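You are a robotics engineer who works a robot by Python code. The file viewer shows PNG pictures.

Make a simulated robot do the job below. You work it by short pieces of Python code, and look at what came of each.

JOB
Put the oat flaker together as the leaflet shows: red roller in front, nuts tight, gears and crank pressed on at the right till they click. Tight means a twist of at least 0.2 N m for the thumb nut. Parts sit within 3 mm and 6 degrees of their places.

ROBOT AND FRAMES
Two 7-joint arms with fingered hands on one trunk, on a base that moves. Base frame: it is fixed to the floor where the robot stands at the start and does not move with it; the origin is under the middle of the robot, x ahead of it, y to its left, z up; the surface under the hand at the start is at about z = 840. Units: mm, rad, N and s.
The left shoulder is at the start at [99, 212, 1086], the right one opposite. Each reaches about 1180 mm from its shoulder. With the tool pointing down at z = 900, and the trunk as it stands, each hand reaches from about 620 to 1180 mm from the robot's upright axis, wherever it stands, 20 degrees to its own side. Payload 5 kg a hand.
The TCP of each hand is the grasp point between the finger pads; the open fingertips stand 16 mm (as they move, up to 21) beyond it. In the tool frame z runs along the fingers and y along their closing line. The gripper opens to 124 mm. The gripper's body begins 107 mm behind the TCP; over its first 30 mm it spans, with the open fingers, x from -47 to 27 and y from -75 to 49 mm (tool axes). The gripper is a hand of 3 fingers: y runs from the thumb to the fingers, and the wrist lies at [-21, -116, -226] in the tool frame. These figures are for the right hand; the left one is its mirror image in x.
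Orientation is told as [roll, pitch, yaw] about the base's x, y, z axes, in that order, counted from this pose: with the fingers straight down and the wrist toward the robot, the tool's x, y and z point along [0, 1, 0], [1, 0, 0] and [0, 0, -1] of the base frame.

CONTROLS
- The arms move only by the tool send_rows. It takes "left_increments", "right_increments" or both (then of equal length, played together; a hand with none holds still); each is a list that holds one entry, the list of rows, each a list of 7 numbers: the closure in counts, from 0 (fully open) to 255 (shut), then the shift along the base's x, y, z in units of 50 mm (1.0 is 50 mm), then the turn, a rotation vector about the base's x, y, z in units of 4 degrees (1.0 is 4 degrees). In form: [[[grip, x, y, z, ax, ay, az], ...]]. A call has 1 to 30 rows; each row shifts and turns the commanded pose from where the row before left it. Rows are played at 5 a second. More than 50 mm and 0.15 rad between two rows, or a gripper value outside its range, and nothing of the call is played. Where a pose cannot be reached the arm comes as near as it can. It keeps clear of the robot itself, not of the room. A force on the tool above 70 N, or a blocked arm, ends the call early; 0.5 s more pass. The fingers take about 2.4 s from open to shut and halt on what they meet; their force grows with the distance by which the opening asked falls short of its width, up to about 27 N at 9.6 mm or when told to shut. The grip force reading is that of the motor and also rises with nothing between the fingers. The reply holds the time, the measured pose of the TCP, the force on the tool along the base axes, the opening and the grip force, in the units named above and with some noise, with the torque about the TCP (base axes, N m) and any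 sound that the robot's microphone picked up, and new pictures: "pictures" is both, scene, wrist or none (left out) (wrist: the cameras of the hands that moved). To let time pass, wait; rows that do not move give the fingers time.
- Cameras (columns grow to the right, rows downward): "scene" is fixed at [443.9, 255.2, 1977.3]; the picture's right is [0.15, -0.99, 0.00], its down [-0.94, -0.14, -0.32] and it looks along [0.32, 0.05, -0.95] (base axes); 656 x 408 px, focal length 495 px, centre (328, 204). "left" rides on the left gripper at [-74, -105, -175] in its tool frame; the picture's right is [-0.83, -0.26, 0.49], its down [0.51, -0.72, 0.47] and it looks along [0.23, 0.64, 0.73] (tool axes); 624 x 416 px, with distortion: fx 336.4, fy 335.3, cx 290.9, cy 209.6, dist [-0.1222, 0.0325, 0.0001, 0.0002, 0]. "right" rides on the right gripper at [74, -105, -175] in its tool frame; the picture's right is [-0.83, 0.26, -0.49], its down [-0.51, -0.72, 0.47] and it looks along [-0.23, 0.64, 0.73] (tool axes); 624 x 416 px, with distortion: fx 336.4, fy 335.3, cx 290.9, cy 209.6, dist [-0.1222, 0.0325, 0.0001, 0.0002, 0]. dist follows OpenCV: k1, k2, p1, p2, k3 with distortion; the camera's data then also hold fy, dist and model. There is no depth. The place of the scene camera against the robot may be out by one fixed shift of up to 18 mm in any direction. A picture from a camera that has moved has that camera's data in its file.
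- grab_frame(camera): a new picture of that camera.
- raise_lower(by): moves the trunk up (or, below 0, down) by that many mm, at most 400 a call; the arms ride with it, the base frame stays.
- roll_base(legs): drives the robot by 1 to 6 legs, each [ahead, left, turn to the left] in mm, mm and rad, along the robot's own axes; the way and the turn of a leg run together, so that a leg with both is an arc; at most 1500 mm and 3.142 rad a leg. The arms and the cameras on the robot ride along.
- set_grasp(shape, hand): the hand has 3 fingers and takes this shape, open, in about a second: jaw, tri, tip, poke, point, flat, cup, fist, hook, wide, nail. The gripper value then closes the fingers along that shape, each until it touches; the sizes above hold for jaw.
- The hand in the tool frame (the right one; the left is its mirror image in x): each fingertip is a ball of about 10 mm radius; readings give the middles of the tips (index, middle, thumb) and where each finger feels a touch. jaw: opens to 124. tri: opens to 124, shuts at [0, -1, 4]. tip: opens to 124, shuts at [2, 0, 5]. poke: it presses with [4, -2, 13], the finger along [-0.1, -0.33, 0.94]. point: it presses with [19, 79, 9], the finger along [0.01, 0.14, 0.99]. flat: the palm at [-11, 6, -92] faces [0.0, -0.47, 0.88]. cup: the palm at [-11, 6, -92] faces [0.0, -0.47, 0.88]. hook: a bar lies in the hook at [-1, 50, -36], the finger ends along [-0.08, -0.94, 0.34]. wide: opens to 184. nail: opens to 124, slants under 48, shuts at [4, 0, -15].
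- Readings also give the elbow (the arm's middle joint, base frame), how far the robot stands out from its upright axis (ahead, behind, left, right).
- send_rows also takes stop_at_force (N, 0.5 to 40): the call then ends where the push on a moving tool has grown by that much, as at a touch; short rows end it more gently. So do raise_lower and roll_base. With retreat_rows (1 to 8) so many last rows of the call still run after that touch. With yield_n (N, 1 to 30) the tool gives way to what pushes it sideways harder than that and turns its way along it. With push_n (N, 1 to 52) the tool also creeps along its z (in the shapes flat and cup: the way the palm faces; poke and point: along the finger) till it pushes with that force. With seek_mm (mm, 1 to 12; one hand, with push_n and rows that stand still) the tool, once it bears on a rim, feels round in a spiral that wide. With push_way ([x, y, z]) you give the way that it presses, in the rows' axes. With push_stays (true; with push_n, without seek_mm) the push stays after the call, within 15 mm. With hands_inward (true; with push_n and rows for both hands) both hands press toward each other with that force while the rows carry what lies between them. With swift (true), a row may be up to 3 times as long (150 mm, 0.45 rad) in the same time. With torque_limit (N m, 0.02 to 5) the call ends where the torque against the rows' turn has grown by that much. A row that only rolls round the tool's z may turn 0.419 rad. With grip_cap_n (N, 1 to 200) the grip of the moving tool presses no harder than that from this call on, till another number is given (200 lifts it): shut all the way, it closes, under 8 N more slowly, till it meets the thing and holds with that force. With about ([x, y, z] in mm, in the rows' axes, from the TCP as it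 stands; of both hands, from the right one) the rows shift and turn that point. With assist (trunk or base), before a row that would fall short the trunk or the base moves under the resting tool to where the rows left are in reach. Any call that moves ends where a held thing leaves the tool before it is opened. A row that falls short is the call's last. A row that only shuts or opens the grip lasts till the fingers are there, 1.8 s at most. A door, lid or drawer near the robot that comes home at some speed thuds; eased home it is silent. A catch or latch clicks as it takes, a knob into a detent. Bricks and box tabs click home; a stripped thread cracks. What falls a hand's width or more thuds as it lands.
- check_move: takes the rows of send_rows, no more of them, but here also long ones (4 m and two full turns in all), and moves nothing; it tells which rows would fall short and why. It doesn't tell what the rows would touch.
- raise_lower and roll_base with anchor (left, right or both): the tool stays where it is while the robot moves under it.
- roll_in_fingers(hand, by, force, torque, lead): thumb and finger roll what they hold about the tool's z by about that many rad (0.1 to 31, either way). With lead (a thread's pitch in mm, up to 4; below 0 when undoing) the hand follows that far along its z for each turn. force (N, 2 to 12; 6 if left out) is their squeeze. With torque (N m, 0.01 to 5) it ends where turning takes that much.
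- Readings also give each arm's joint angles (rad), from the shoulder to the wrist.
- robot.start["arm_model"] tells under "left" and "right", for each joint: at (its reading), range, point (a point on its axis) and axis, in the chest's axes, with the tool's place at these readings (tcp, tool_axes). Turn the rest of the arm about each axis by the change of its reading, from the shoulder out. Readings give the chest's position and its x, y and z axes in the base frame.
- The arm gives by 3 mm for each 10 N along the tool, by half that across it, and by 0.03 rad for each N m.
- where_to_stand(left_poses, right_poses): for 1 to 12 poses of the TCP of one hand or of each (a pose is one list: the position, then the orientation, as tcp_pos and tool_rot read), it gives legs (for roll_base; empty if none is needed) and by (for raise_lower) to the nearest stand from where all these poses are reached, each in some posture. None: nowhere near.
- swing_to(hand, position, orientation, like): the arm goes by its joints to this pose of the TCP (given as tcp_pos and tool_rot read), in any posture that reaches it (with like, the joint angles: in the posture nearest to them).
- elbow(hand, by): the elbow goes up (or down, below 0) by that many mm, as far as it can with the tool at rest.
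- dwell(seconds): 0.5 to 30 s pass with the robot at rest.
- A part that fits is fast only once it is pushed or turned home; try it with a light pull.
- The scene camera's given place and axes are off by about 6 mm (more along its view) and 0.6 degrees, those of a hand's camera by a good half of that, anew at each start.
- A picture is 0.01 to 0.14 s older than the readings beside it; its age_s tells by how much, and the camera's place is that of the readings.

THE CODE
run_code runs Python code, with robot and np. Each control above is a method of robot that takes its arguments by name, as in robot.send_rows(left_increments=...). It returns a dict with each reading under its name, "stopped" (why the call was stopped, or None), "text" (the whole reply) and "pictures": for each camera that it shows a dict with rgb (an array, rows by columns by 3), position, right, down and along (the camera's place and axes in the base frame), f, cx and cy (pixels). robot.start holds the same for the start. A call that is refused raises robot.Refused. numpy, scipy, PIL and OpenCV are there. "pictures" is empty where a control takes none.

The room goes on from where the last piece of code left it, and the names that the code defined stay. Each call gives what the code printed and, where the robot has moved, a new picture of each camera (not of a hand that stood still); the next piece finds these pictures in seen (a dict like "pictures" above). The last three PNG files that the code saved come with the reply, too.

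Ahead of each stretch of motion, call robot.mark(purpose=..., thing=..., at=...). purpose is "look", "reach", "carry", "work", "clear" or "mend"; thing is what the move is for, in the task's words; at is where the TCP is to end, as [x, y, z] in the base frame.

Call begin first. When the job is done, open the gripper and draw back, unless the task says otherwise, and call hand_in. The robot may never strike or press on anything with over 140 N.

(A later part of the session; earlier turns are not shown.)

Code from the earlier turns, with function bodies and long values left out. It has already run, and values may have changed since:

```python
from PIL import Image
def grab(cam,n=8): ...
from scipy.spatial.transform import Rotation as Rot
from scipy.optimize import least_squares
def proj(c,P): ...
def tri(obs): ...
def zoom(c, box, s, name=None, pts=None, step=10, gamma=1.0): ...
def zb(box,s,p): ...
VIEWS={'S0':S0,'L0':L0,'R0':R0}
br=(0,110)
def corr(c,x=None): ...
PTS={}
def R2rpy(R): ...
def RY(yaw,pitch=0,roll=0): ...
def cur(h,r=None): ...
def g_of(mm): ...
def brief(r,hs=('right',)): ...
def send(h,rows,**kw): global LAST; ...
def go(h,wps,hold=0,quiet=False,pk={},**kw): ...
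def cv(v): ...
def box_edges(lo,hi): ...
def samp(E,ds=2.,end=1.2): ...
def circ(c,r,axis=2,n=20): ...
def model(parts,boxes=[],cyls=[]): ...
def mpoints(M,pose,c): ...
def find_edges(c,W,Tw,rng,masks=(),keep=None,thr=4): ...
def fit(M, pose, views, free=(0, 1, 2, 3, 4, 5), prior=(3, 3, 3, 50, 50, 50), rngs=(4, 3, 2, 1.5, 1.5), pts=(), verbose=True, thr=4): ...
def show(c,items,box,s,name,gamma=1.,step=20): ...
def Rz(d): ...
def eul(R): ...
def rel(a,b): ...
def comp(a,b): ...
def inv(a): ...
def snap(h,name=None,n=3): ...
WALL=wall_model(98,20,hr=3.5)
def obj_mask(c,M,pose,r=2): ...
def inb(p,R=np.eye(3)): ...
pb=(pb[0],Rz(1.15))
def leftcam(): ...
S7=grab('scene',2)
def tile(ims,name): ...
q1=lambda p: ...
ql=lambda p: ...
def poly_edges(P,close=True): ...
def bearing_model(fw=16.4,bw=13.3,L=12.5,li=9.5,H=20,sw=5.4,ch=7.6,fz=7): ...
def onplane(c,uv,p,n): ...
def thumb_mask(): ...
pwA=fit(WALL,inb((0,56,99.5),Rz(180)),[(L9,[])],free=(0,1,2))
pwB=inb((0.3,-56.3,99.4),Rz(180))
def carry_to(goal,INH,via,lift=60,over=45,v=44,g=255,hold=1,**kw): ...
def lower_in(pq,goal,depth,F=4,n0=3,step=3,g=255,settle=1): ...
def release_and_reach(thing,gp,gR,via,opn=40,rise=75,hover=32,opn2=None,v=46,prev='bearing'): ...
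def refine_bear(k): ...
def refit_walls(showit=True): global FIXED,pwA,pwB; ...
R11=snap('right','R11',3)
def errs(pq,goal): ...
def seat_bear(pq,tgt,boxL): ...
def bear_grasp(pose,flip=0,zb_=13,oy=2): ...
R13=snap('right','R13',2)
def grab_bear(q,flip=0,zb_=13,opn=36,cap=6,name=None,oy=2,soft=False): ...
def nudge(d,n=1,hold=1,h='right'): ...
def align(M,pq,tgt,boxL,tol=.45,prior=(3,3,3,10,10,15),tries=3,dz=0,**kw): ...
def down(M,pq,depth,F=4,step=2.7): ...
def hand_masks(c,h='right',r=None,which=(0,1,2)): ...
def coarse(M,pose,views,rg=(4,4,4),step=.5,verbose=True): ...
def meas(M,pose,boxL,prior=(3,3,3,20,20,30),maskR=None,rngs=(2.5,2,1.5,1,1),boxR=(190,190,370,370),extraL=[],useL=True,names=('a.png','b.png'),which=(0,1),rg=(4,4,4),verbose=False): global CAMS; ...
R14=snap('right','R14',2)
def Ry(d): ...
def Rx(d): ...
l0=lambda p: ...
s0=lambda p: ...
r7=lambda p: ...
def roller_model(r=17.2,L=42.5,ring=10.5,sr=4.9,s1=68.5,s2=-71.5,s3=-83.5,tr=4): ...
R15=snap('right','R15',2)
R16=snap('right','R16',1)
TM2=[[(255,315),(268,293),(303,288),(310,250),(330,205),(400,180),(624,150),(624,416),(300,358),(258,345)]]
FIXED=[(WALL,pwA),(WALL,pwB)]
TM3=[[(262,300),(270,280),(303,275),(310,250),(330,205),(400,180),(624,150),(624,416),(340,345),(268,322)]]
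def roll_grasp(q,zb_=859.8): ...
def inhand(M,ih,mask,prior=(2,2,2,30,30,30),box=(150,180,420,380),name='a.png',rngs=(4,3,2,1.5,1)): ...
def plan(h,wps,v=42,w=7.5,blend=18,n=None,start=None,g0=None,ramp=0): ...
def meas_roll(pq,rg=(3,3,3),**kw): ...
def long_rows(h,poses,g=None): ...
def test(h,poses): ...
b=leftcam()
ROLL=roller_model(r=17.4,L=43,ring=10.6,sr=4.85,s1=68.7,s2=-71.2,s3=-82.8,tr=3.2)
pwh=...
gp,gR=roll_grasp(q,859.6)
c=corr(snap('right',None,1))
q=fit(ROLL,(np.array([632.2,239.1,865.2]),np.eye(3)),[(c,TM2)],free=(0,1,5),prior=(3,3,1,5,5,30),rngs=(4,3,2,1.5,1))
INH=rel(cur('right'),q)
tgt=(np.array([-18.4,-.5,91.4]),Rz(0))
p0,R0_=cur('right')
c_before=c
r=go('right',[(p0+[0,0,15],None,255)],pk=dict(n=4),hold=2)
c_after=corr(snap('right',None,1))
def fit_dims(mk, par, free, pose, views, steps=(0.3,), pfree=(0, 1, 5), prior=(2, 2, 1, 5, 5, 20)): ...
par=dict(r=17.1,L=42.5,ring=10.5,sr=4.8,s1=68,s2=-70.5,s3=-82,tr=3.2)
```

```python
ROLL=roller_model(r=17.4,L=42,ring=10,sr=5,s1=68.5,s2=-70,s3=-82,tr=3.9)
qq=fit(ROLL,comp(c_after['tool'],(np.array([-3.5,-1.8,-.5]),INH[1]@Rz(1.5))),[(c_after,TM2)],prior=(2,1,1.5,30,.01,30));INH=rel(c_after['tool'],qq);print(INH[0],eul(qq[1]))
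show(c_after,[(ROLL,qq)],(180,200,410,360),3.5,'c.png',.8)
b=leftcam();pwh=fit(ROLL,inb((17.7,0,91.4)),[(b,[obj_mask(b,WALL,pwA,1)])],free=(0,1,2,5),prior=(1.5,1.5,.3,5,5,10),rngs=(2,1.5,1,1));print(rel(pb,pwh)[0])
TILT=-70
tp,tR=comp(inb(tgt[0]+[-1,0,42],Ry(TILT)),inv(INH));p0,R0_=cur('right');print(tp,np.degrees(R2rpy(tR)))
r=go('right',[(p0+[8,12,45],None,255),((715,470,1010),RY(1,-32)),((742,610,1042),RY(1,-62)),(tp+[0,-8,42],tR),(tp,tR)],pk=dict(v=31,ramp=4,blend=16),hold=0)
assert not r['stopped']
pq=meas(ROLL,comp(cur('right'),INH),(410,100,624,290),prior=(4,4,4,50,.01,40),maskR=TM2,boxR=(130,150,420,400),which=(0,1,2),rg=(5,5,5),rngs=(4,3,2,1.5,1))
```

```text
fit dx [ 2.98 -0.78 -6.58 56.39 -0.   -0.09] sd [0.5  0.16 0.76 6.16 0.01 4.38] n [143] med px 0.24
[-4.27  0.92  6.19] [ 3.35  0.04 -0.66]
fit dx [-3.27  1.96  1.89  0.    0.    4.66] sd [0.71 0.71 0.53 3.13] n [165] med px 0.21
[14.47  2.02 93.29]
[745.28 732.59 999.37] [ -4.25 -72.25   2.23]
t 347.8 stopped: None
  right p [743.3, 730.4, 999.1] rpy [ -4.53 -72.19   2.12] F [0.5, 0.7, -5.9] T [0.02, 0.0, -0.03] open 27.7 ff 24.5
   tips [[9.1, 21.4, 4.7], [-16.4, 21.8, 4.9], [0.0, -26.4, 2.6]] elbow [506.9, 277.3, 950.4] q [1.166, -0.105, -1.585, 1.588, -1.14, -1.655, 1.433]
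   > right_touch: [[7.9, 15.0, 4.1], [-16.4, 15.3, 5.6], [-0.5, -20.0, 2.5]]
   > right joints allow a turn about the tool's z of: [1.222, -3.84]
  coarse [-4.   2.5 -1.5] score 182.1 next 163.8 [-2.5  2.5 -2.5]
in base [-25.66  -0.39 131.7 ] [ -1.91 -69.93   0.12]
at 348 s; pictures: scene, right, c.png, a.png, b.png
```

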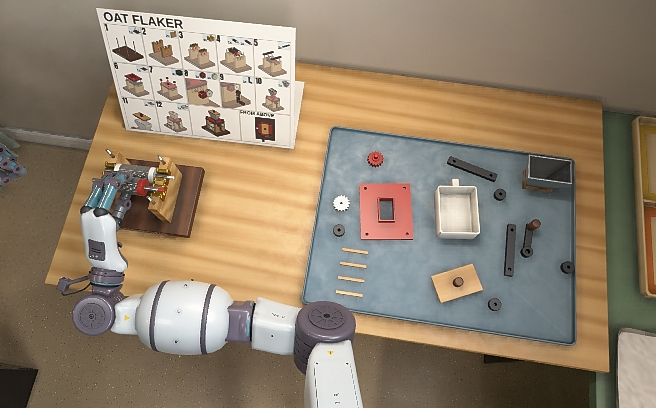

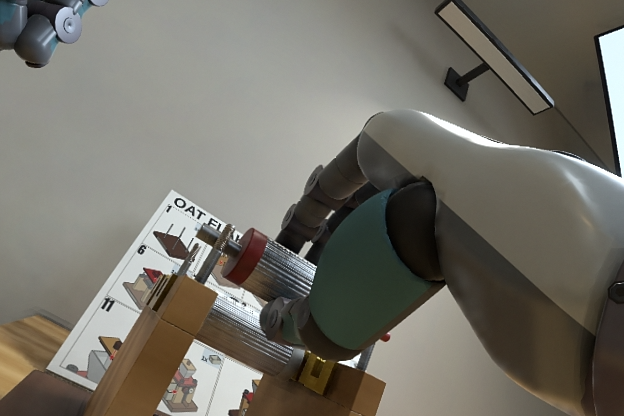

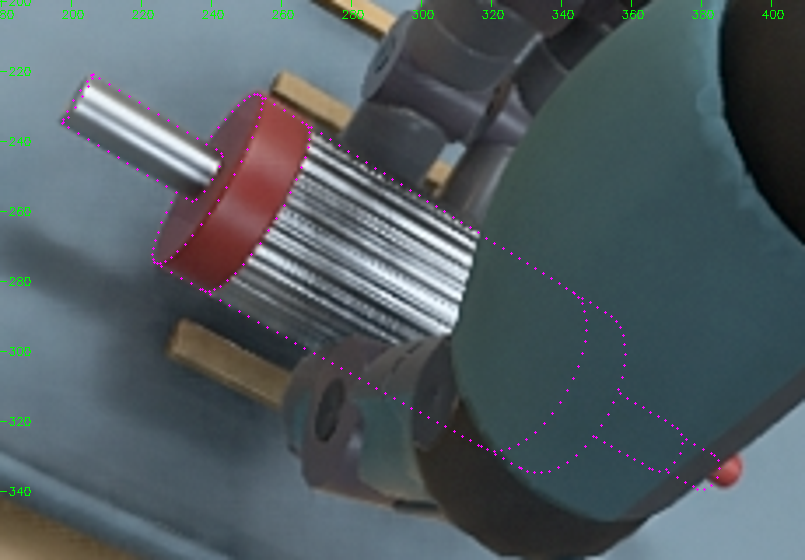

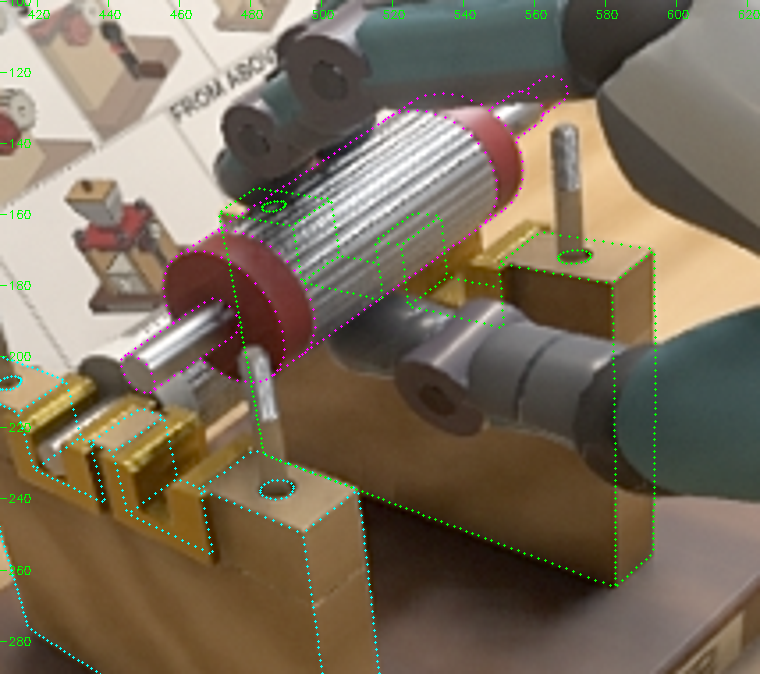

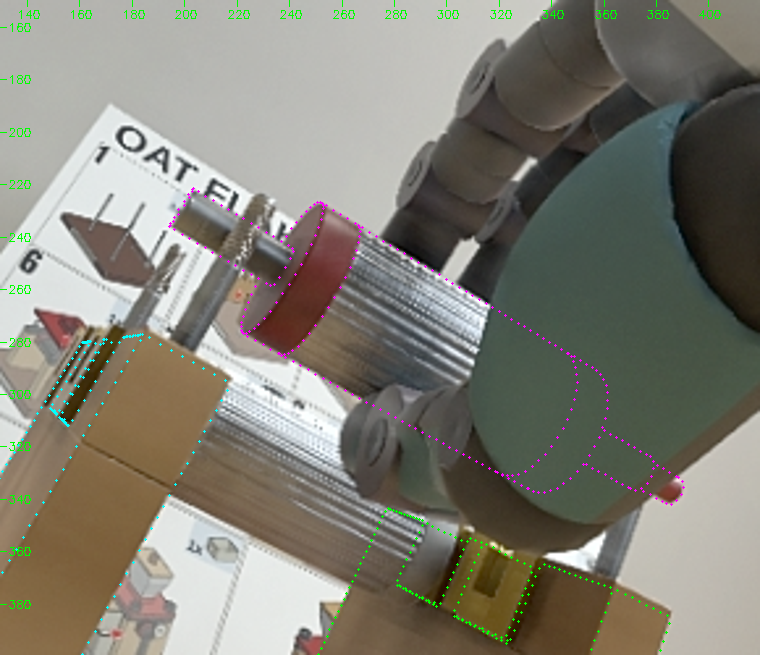

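```python
ih=rel(cur('right'),pq)
r=robot.elbow(hand='right',by=110);LAST=r;brief(r)
goal=inb((-18.9,-.5,120.5),Ry(TILT))
r=go('right',[comp(goal,inv(ih))],pk=dict(n=4),hold=1)
def meas_red(p,rg=(3,3,3)):
    q=meas(ROLL,p,(410,100,624,290),prior=(3,3,3,40,.01,40),maskR=TM2,boxR=(130,150,420,400),which=(0,1,2),rg=rg,rngs=(3,2,1.5,1))
    w=rel(pb,q);print('  ends',w[0]+w[1]@[0,56,0],w[0]+w[1]@[0,-56,0]);return q
pq=meas_red(goal)
```

```text
t 352.0 stopped: None
  right p [743.6, 730.4, 1000.6] rpy [ -4.18 -72.25   1.89] F [0.0, -0.1, -5.8] T [0.01, 0.04, -0.02] open 27.3 ff 24.1
   tips [[9.1, 21.4, 4.7], [-16.4, 21.8, 4.9], [0.0, -26.4, 2.6]] elbow [582.1, 293.5, 1054.7] q [1.457, -0.148, -1.861, 1.59, -0.81, -1.916, 1.616]
   > right_touch: [[9.8, 14.5, 3.5], [-15.8, 14.8, 4.6], [-0.1, -19.6, 2.9]]
t 353.6 stopped: None
  right p [751.3, 732.3, 987.2] rpy [ -2.41 -72.25   2.06] F [-0.5, -0.5, -5.3] T [0.02, -0.03, 0.01] open 27.3 ff 24.1
   tips [[9.1, 21.4, 4.7], [-16.4, 21.8, 4.9], [0.0, -26.4, 2.6]] elbow [560.3, 279.1, 1011.4] q [1.365, -0.112, -1.784, 1.573, -0.92, -1.803, 1.595]
   > right_touch: [[9.2, 14.8, 4.2], [-16.0, 15.0, 4.9], [-0.1, -19.6, 3.1]]
   > right joints allow a turn about the tool's z of: [1.222, -4.014]
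  coarse [ 3.  0. -2.] score 177.4 next 160.4 [ 1.   0.5 -2.5]
in base [-16.06  -0.72 118.18] [  0.95 -70.    -1.04]
  ends [-15.91  55.28 118.5 ] [-16.2  -56.72 117.86]
at 354 s; pictures: scene, right, a.png, b.png
```

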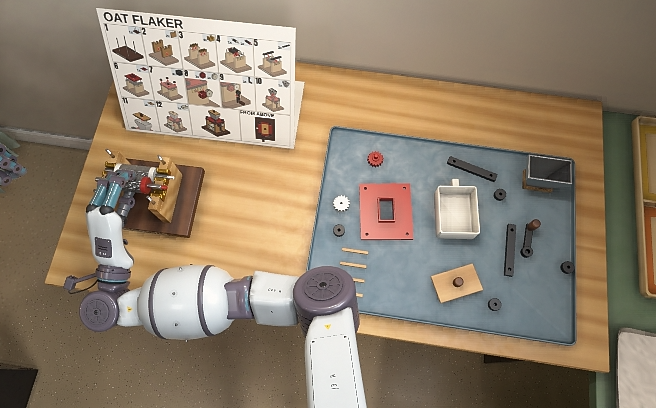

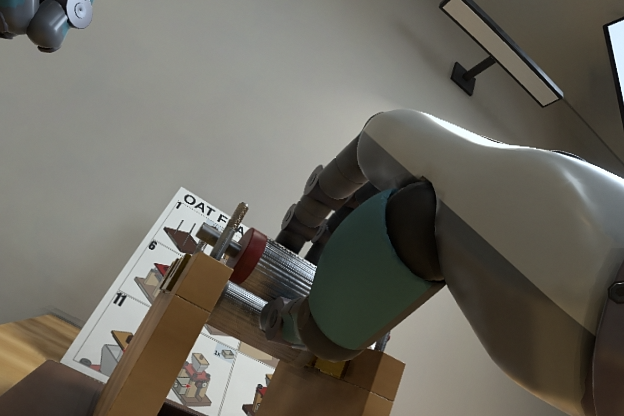

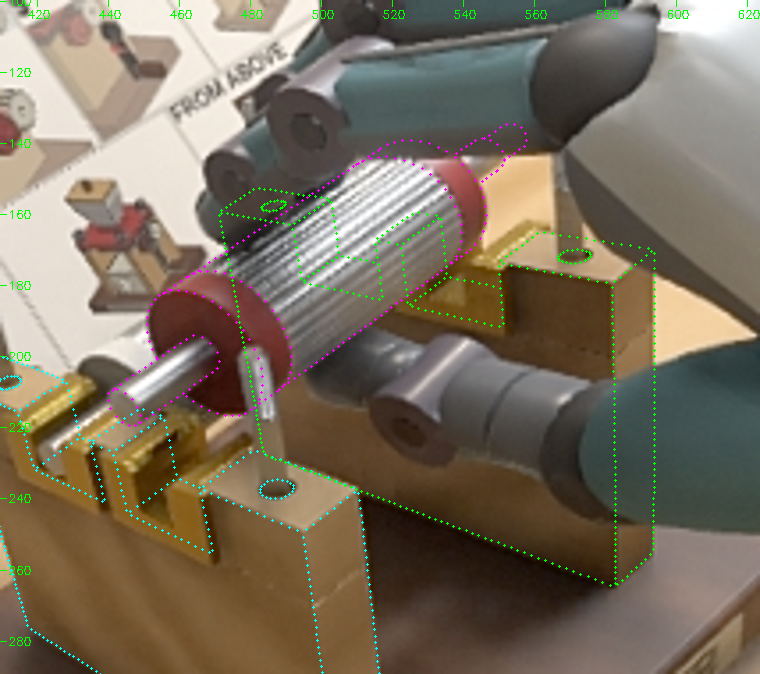

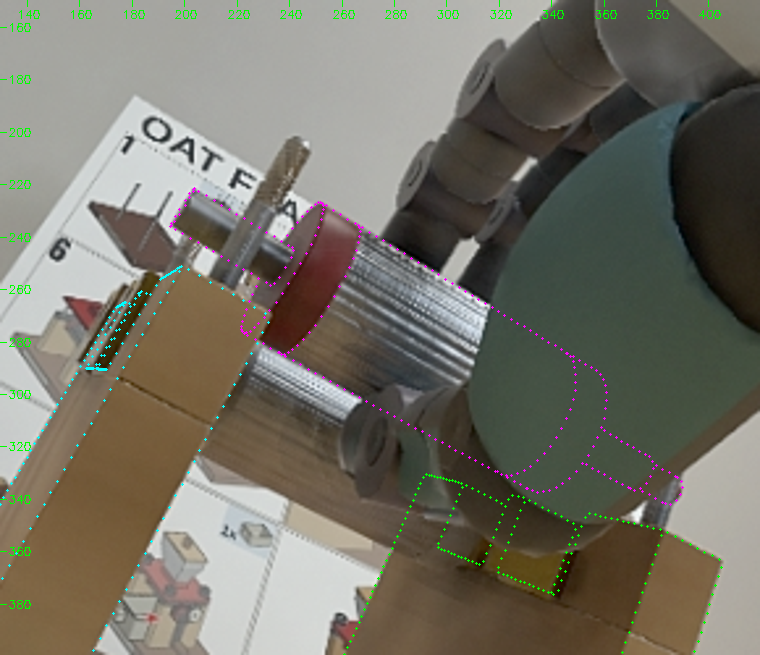

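```python
ih=rel(cur('right'),pq);print(ih[0])
tips=np.array(LAST['right_fingertips'])
for t in (-70,-67,-64,-61):
    T_=comp(inb((-18.4,-.5,91.4),Ry(t)),inv(ih));W=rel(pb,(T_[0]+tips@T_[1].T,np.eye(3)))[0]
    print(t,np.hypot(W[:,0]-17.2,W[:,2]-91.4)-27.4,'wrist',T_[0]+T_[1]@[-21,-116,-226])
TILT=-65
goal=inb((-18.7,-.4,117.8),Ry(TILT))
r=go('right',[comp(goal,inv(ih))],pk=dict(n=2),hold=1)
pq=meas_red(goal)
```

```text
[-4.28 -2.79  4.45]
-70 [ 8.42  9.1  22.21] wrist [498.32 711.05 919.14]
-67 [ 7.23  7.89 23.02] wrist [496.71 711.02 932.5 ]
-64 [ 6.02  6.66 23.8 ] wrist [495.81 711.   945.93]
-61 [ 4.8   5.42 24.55] wrist [495.61 711.   959.38]
t 357.5 stopped: None
  right p [749.4, 731.4, 987.7] rpy [ -3.72 -67.32   3.09] F [-0.1, 0.3, -6.1] T [0.03, 0.04, -0.04] open 27.3 ff 24.0
   tips [[9.1, 21.4, 4.7], [-16.4, 21.8, 4.9], [0.0, -26.4, 2.6]] elbow [548.2, 272.7, 997.9] q [1.312, -0.099, -1.703, 1.614, -0.901, -1.756, 1.518]
   > right_touch: [[9.3, 14.9, 5.0], [-15.4, 15.3, 4.8], [0.1, -20.1, 2.8]]
   > right joints allow a turn about the tool's z of: [1.222, -4.014]
  coarse [-1.   0.5  2. ] score 178.9 next 175.6 [-3.   1.   1.5]
in base [-19.95   0.51 119.54] [ -1.96 -64.96   2.75]
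  ends [-20.9   56.5  118.73] [-19.   -55.48 120.35]
at 358 s; pictures: scene, right, a.png, b.png
```

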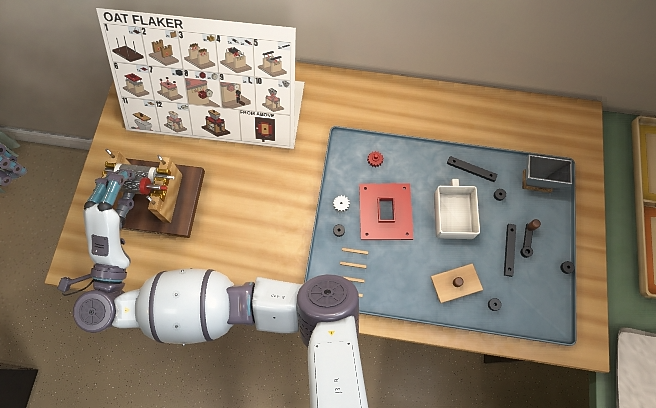

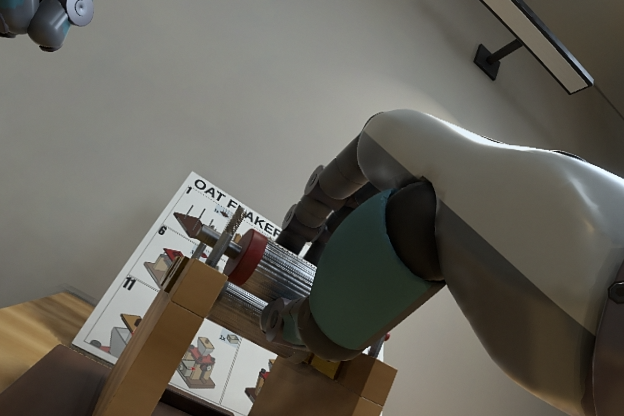

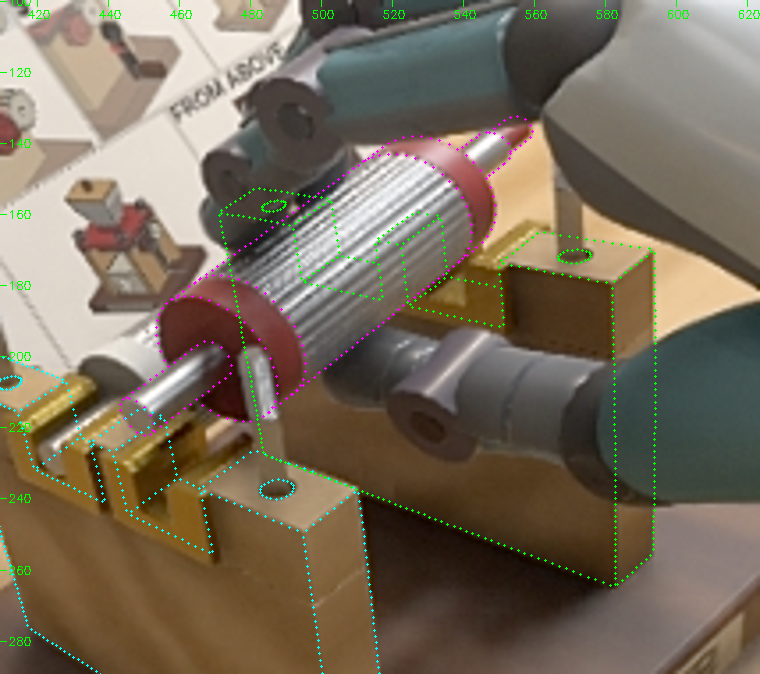

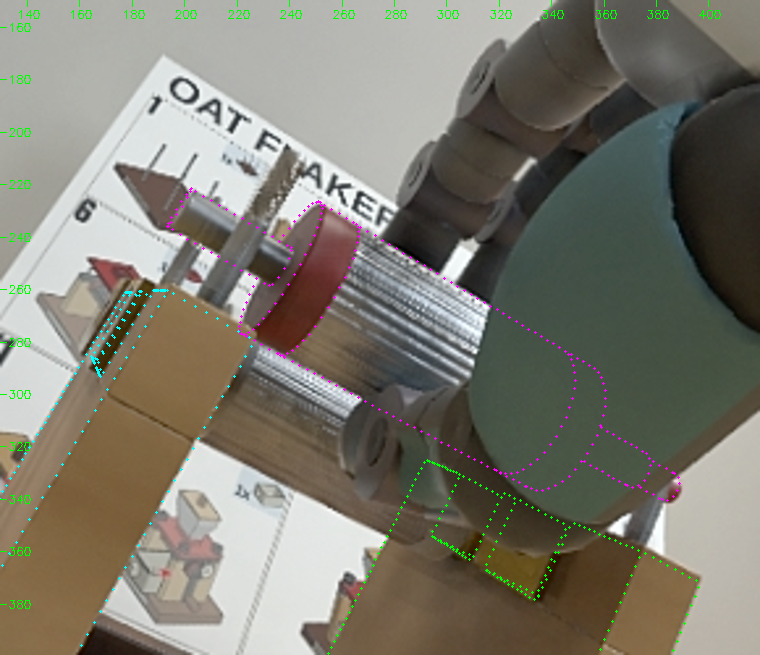

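```python
ih=rel(cur('right'),pq)
goal=inb((-18.8,-.25,118.5),Rz(.3)@Rx(-.3)@Ry(TILT))
rows=plan('right',[comp(goal,inv(ih))],n=1)+[[255,0,0,0,0,0,0]]+[[255,0,0,-3/50,0,0,0]]*10
r=send('right',rows,stop_at_force=4.5);brief(r)
pq=meas_red(comp(cur('right'),ih),rg=(4,3,4))
```

```text
t 362.9 stopped: None
  right p [751.7, 732.2, 960.1] rpy [ -2.29 -67.32   1.43] F [-0.3, 0.6, -2.0] T [-0.04, -0.04, 0.02] open 27.0 ff 23.6
   tips [[8.8, 21.8, 4.3], [-15.3, 21.6, 5.3], [0.0, -26.4, 2.6]] elbow [497.2, 269.9, 939.7] q [1.138, -0.096, -1.578, 1.56, -1.079, -1.618, 1.484]
   > right_touch: [[8.5, 15.3, 4.9], [-15.3, 15.7, 5.7], [-0.2, -19.5, 2.5]]
   > right joints allow a turn about the tool's z of: [1.222, -4.014]
  coarse [ 0.  -1.5 -1. ] score 143.9 next 135.1 [ 1.5 -2.5 -2.5]
in base [-17.56  -0.5   90.77] [  0.04 -64.98  -0.3 ]
  ends [-17.31  55.5   90.79] [-17.81 -56.5   90.76]
at 364 s; pictures: scene, right, a.png, b.png
```

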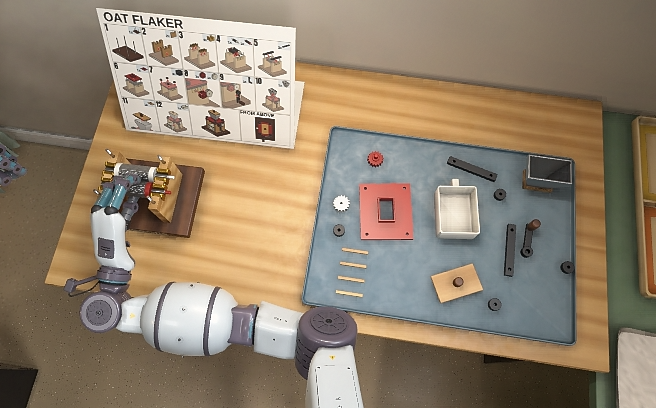

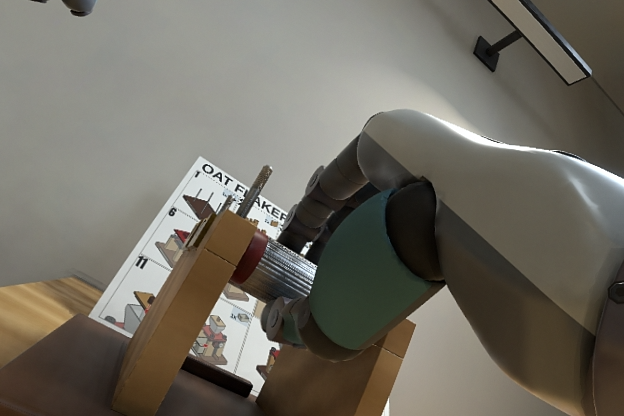

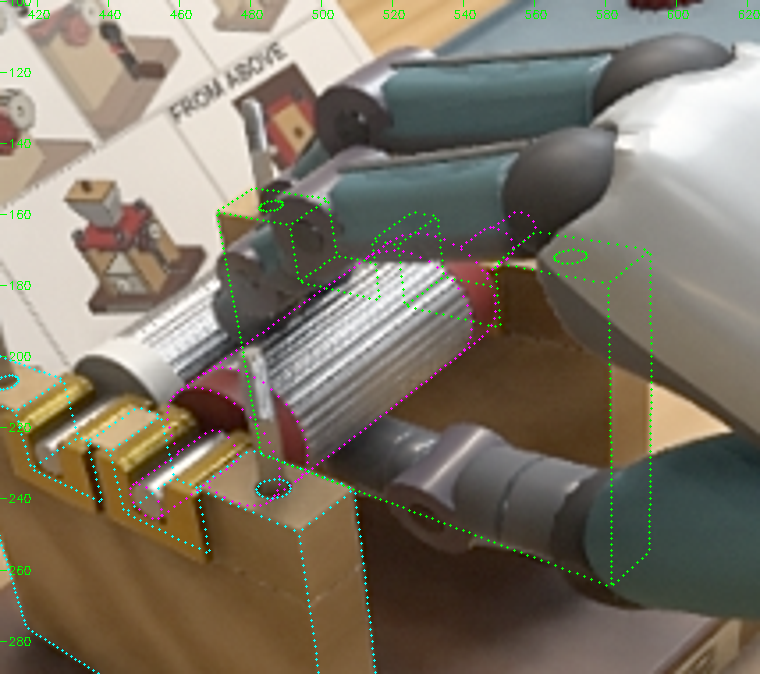

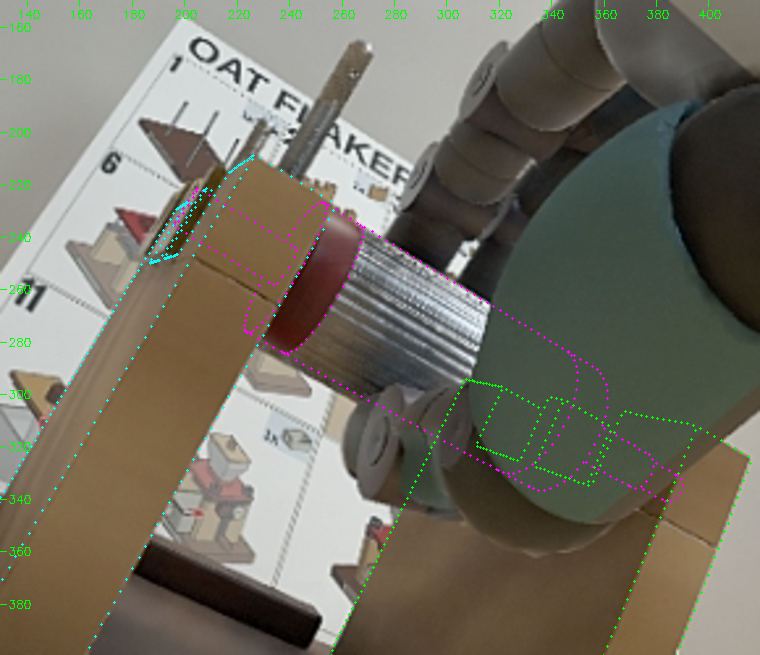

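```python
def strap_model(L=60,w=9,H=10,hr=3.7): return model([samp(box_edges((-L,-w,0),(L,w,H))),circ((46,0,H),hr),circ((-46,0,H),hr)],[((-L,-w,0),(L,w,H))])
STRAP=strap_model()
c11=corr(R11);c13=corr(R13);c14=corr(R14)
def mid(a,b): 
    d=PTS[a]-PTS[b];p=(PTS[a]+PTS[b])/2;p[2]=848;return p,Rz(np.degrees(np.arctan2(d[1],d[0])))
HANDR=[[(255,330),(262,305),(275,250),(275,215),(320,155),(370,110),(624,100),(624,416),(500,416),(440,300),(350,368),(262,352)]]
sA=fit(STRAP,mid('sA1','sA2'),[(cv('R0'),[]),(corr(S7),[])],free=(0,1,5),rngs=(2,1.5,1));print(sA[0],eul(sA[1]))
sB=fit(STRAP,mid('sB1','sB2'),[(cv('R0'),[]),(corr(S7),[]),(c11,HANDR),(c13,HANDR)],free=(0,1,5),rngs=(3,2,1.5,1));print(sB[0],eul(sB[1]))
fit_dims(strap_model,dict(L=60,w=9,H=10,hr=3.7),['L','w','H','hr'],sB,[(cv('R0'),[]),(c11,HANDR),(c13,HANDR),(cv('R7'),HANDR)])
r0=lambda p:(cv('R0'),zb(br,4,p))
zoom(R11,(0,0,330,340),4,'a.png',step=20,gamma=.8)
D={'bl':[r0((372,509)),s0((645,322)),(c11,(182,48.5))],'br':[r0((627,606)),s0((816,322)),(c11,(305,151))],'fr':[r0((492,931)),s0((830,529)),(c11,(177,120))],'fl':[r0((191,831)),s0((649,529))]}
for k,o in D.items(): print(k,*tri(o[:2]))
```

```text
fit dx [-0.1  -0.02  0.    0.    0.   -1.19] sd [0.06 0.11 1.58] n [252, 253] med px 0.115
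[955.25 -11.29 848.  ] [ 0.    0.   75.13]
fit dx [-0.79  0.01  0.    0.    0.    3.64] sd [0.06 0.03 0.88] n [161, 248, 241, 230] med px 0.265
[ 769.58 -108.87  848.  ] [ 0.    0.   -1.31]
{'L': np.float64(59.61), 'w': np.float64(8.89), 'H': np.float64(11.34), 'hr': np.float64(3.71)} [[769.5, -108.4, 848.0], [769.5, -109.5, 848.0], [770.4, -109.4, 848.0], [769.8, -109.5, 848.0]]
bl [881.11  71.87 895.23] [[0.0, -0.0], [-0.0, 0.0]]
br [891.07 -11.73 901.81] [[0.1, -0.2], [-0.0, 0.2]]
fr [786.01 -26.05 897.1 ] [[0.0, -0.1], [0.0, 0.1]]
fl [776.37  59.42 886.01] [[-0.0, 0.2], [-0.0, -0.1]]
at 364 s; pictures: a.png
```

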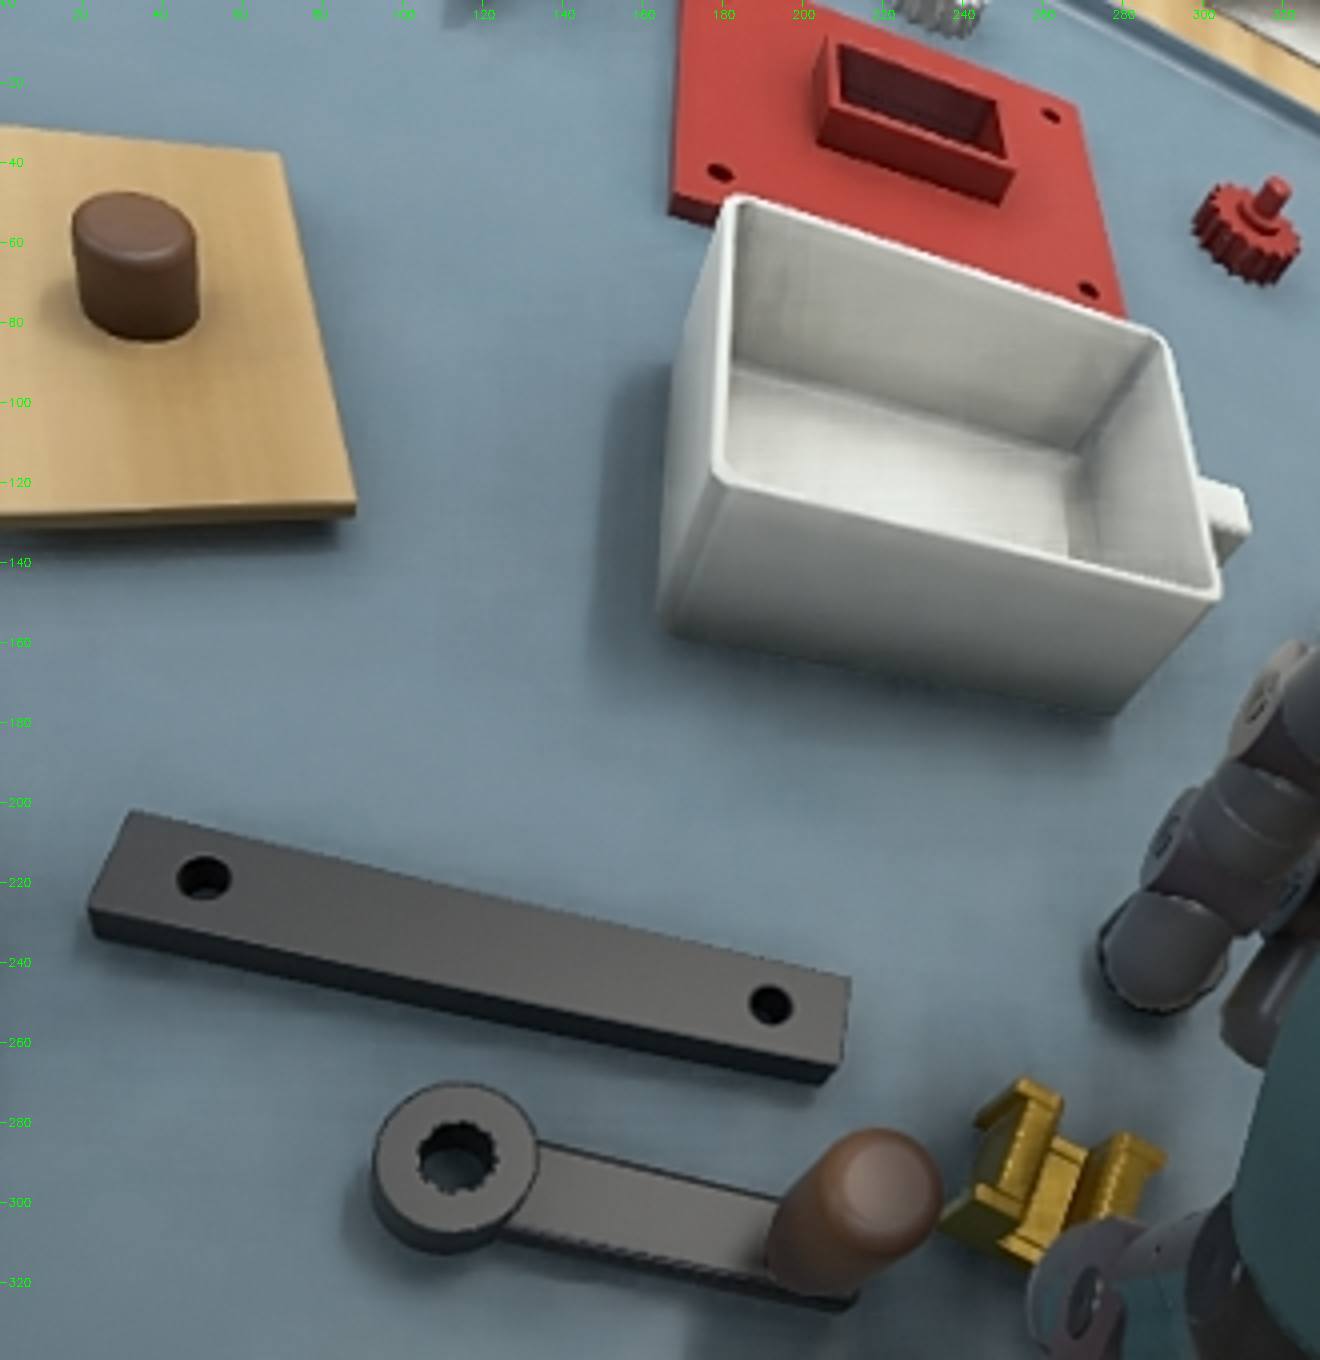

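```python
STRAP=strap_model(L=59.8,w=8.9,H=10.8)
def strap_grasp(q,along=0,zb_=858.3):
    R=RY(eul(q[1])[2]-90,-3);p=q[0]+q[1]@[along,0,0]+R@[2,2,0];p[2]=zb_+4;return p,R
gp,gR=strap_grasp(sA)
p0,R0_=cur('right');back=p0-R0_[:,2]*48
robot.mark(purpose='clear',thing='red roller',at=back.tolist())
r=send('right',[[g_of(48),0,0,0,0,0,0]]);print(r['right_opening'],r['right_force'])
robot.mark(purpose='reach',thing='first strap',at=gp.tolist())
r=go('right',[(back,None,g_of(48)),(back+[-12,-10,70],RY(0,-50)),((770,500,1060),RY(-5,-15),g_of(36)),(gp+[-15,40,95],gR,g_of(32)),(gp+[0,0,30],gR)],pk=dict(v=44,blend=12))
c=corr(snap('right','R20',2))
TM4=[[(256,320),(265,296),(303,288),(310,250),(330,205),(400,180),(624,150),(624,416),(480,416),(440,290),(355,362),(300,358),(258,345)]]
q=fit(STRAP,sA,[(c,TM4+hand_masks(c,which=(0,1)))],free=(0,1,5),prior=(3,3,1,5,5,10),rngs=(4,3,2,1.5,1));print(q[0],eul(q[1]))
show(c,[(STRAP,q)],(150,200,420,400),3,'a.png',.7);refit_walls(False)
b=leftcam();show(b,[(ROLL,inb((-18,-.5,91.4))),(ROLL,inb((17.7,-.5,91.4)))],(384,125,624,285),5,'b.png',.7)
```

```text
47.1 [-0.2, 0.0, -0.4]
t 372.3 stopped: None
  right p [956.5, -9.0, 891.2] rpy [ -0.06  -2.98 -14.9 ] F [0.7, 0.2, -0.1] T [0.0, 0.0, 0.01] open 33.2 ff 0.0
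   tips [[7.7, 25.6, 4.1], [-16.2, 25.5, 5.0], [0.2, -26.5, 2.6]] elbow [411.8, -113.1, 998.5] q [1.0, 0.709, -0.426, 1.574, 0.476, -1.29, 0.586]
   > right joints allow a turn about the tool's z of: [1.396, -2.618]
fit dx [0.32 0.57 0.   0.   0.   0.45] sd [0.09 0.08 2.56] n [137] med px 0.16
[955.57 -10.73 848.  ] [ 0.    0.   75.16]
wall [-0.07 56.27 99.4 ] [ -0.14  -0.08 179.75]
wall [  0.27 -56.79  99.48] [  -0.05   -0.03 -179.9 ]
at 375 s; pictures: scene, right, a.png, b.png
```

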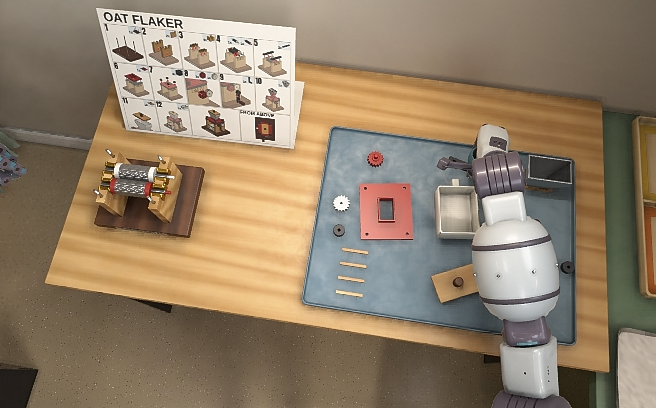

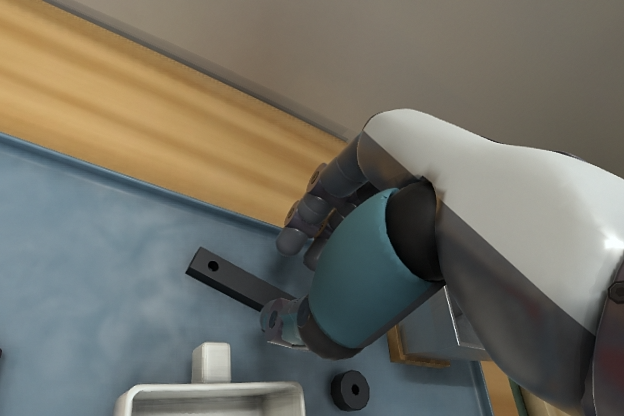

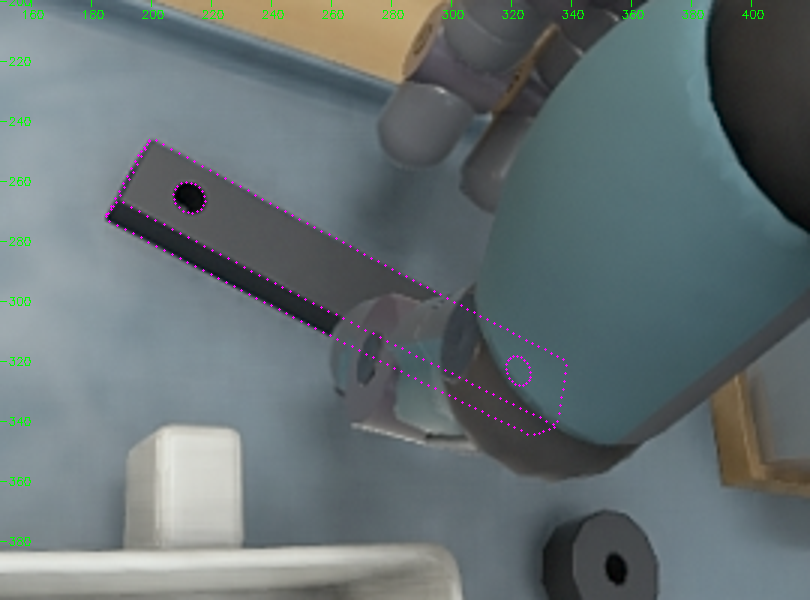

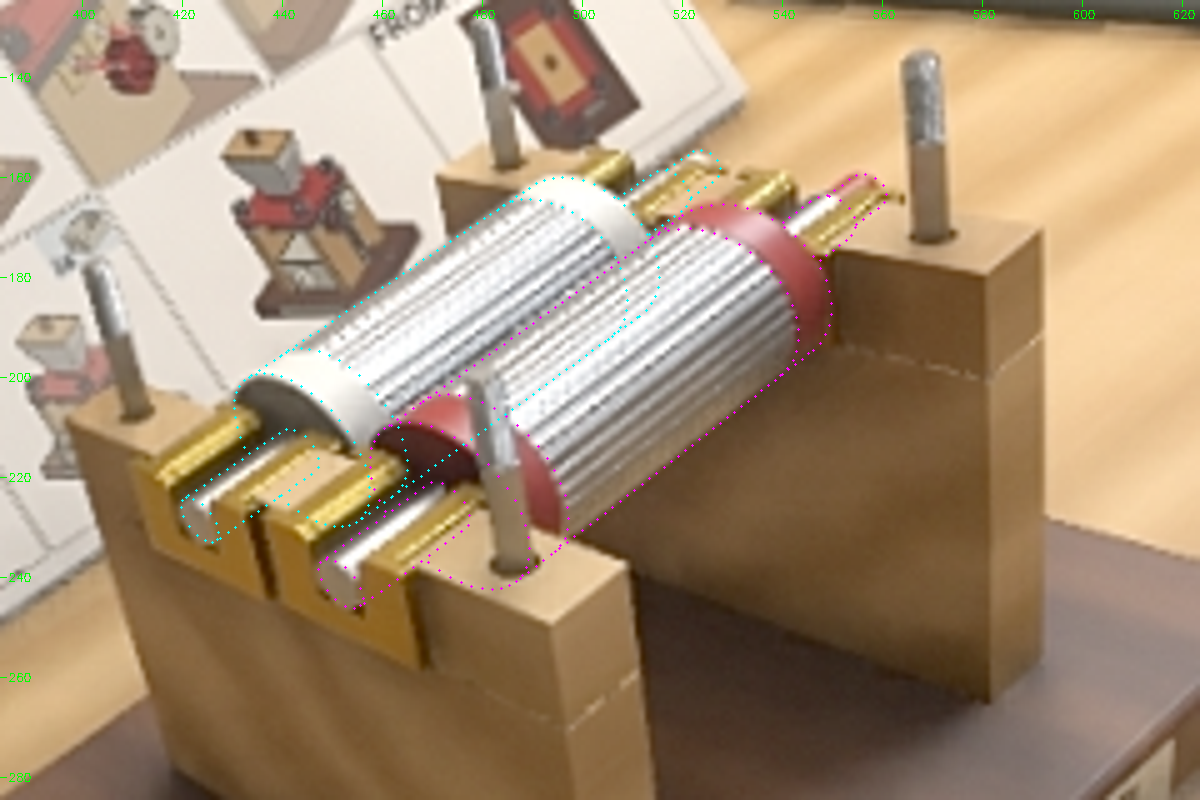

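```python
print(q, sB, pb, pwA, pwB)
print([ (type(m),p) for m,p in FIXED])
a=corr(snap('right',None,1));Image.fromarray(a['rgb']).save('a.png')
b=leftcam();Image.fromarray(b['rgb']).save('b.png')
c=grab('scene',1);Image.fromarray(c['rgb']).resize((1312,816)).save('c.png')
```

```text
(array([955.57, -10.73, 848.  ]), array([[ 0.26, -0.97,  0.  ],
       [ 0.97,  0.26,  0.  ],
       [ 0.  ,  0.  ,  1.  ]])) (array([ 769.58, -108.87,  848.  ]), array([[ 1.  ,  0.02,  0.  ],
       [-0.02,  1.  ,  0.  ],
       [ 0.  ,  0.  ,  1.  ]])) (array([770.71, 729.  , 865.07]), array([[ 1.  , -0.02,  0.  ],
       [ 0.02,  1.  ,  0.  ],
       [ 0.  ,  0.  ,  1.  ]])) (array([769.51, 785.25, 964.47]), array([[-1.  ,  0.02,  0.  ],
       [-0.02, -1.  , -0.  ],
       [ 0.  , -0.  ,  1.  ]])) (array([772.12, 672.22, 964.55]), array([[-1.  ,  0.02,  0.  ],
       [-0.02, -1.  , -0.  ],
       [ 0.  , -0.  ,  1.  ]]))
[(<class 'dict'>, (array([769.51, 785.25, 964.47]), array([[-1.  ,  0.02,  0.  ],
       [-0.02, -1.  , -0.  ],
       [ 0.  , -0.  ,  1.  ]]))), (<class 'dict'>, (array([772.12, 672.22, 964.55]), array([[-1.  ,  0.02,  0.  ],
       [-0.02, -1.  , -0.  ],
       [ 0.  , -0.  ,  1.  ]])))]
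at 378 s; pictures: a.png, b.png, c.png
```

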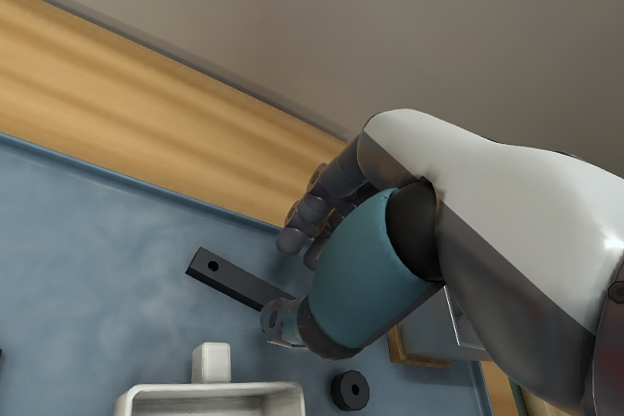

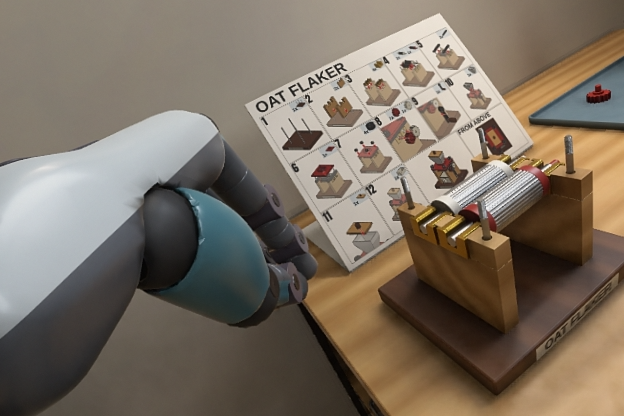

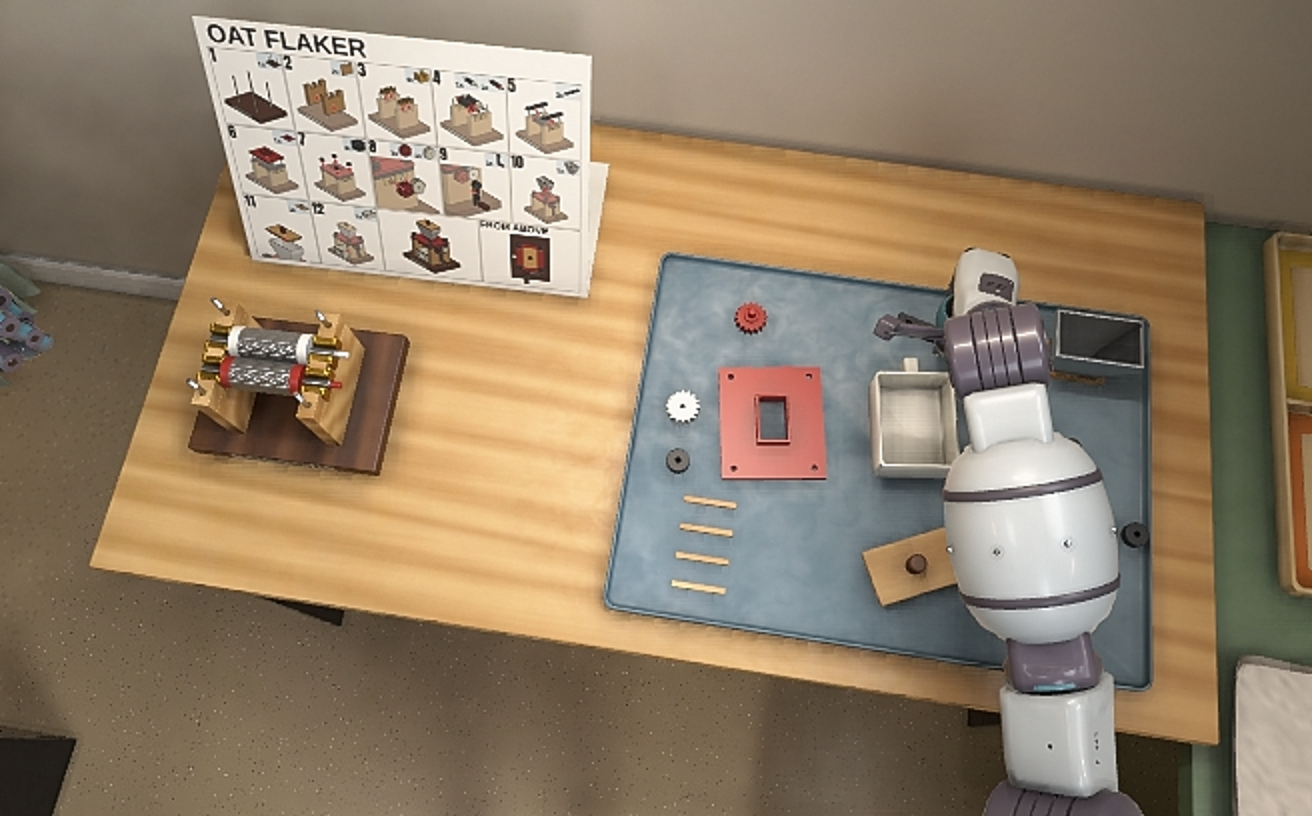

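```python
print(list(VIEWS.keys()))
show(a,[(STRAP,q)],(160,200,400,400),4,'a.png',.7)
b=grab('left',4)
Image.fromarray(zoom(b,(250,10,540,280),4,step=1000)).save('b.png')
print(LAST['right_fingertips'], strap_grasp(q))
```

```text
['S0', 'L0', 'R0', 'S1', 'L1', 'R1', 'R2', 'R3', 'R4', 'R5', 'L5', 'R6', 'L6', 'R7', 'L7', 'R8', 'R9', 'R10', 'R11', 'R12', 'R13', 'R14', 'R15', 'R16', 'R17', 'R18', 'R19', 'R20']
[[7.7, 25.6, 4.1], [-16.2, 25.5, 5.0], [0.2, -26.5, 2.6]] (array([958.01,  -9.3 , 862.3 ]), array([[ 0.26,  0.97,  0.05],
       [ 0.97, -0.26, -0.01],
       [ 0.  ,  0.05, -1.  ]]))
at 381 s; pictures: a.png, b.png
```

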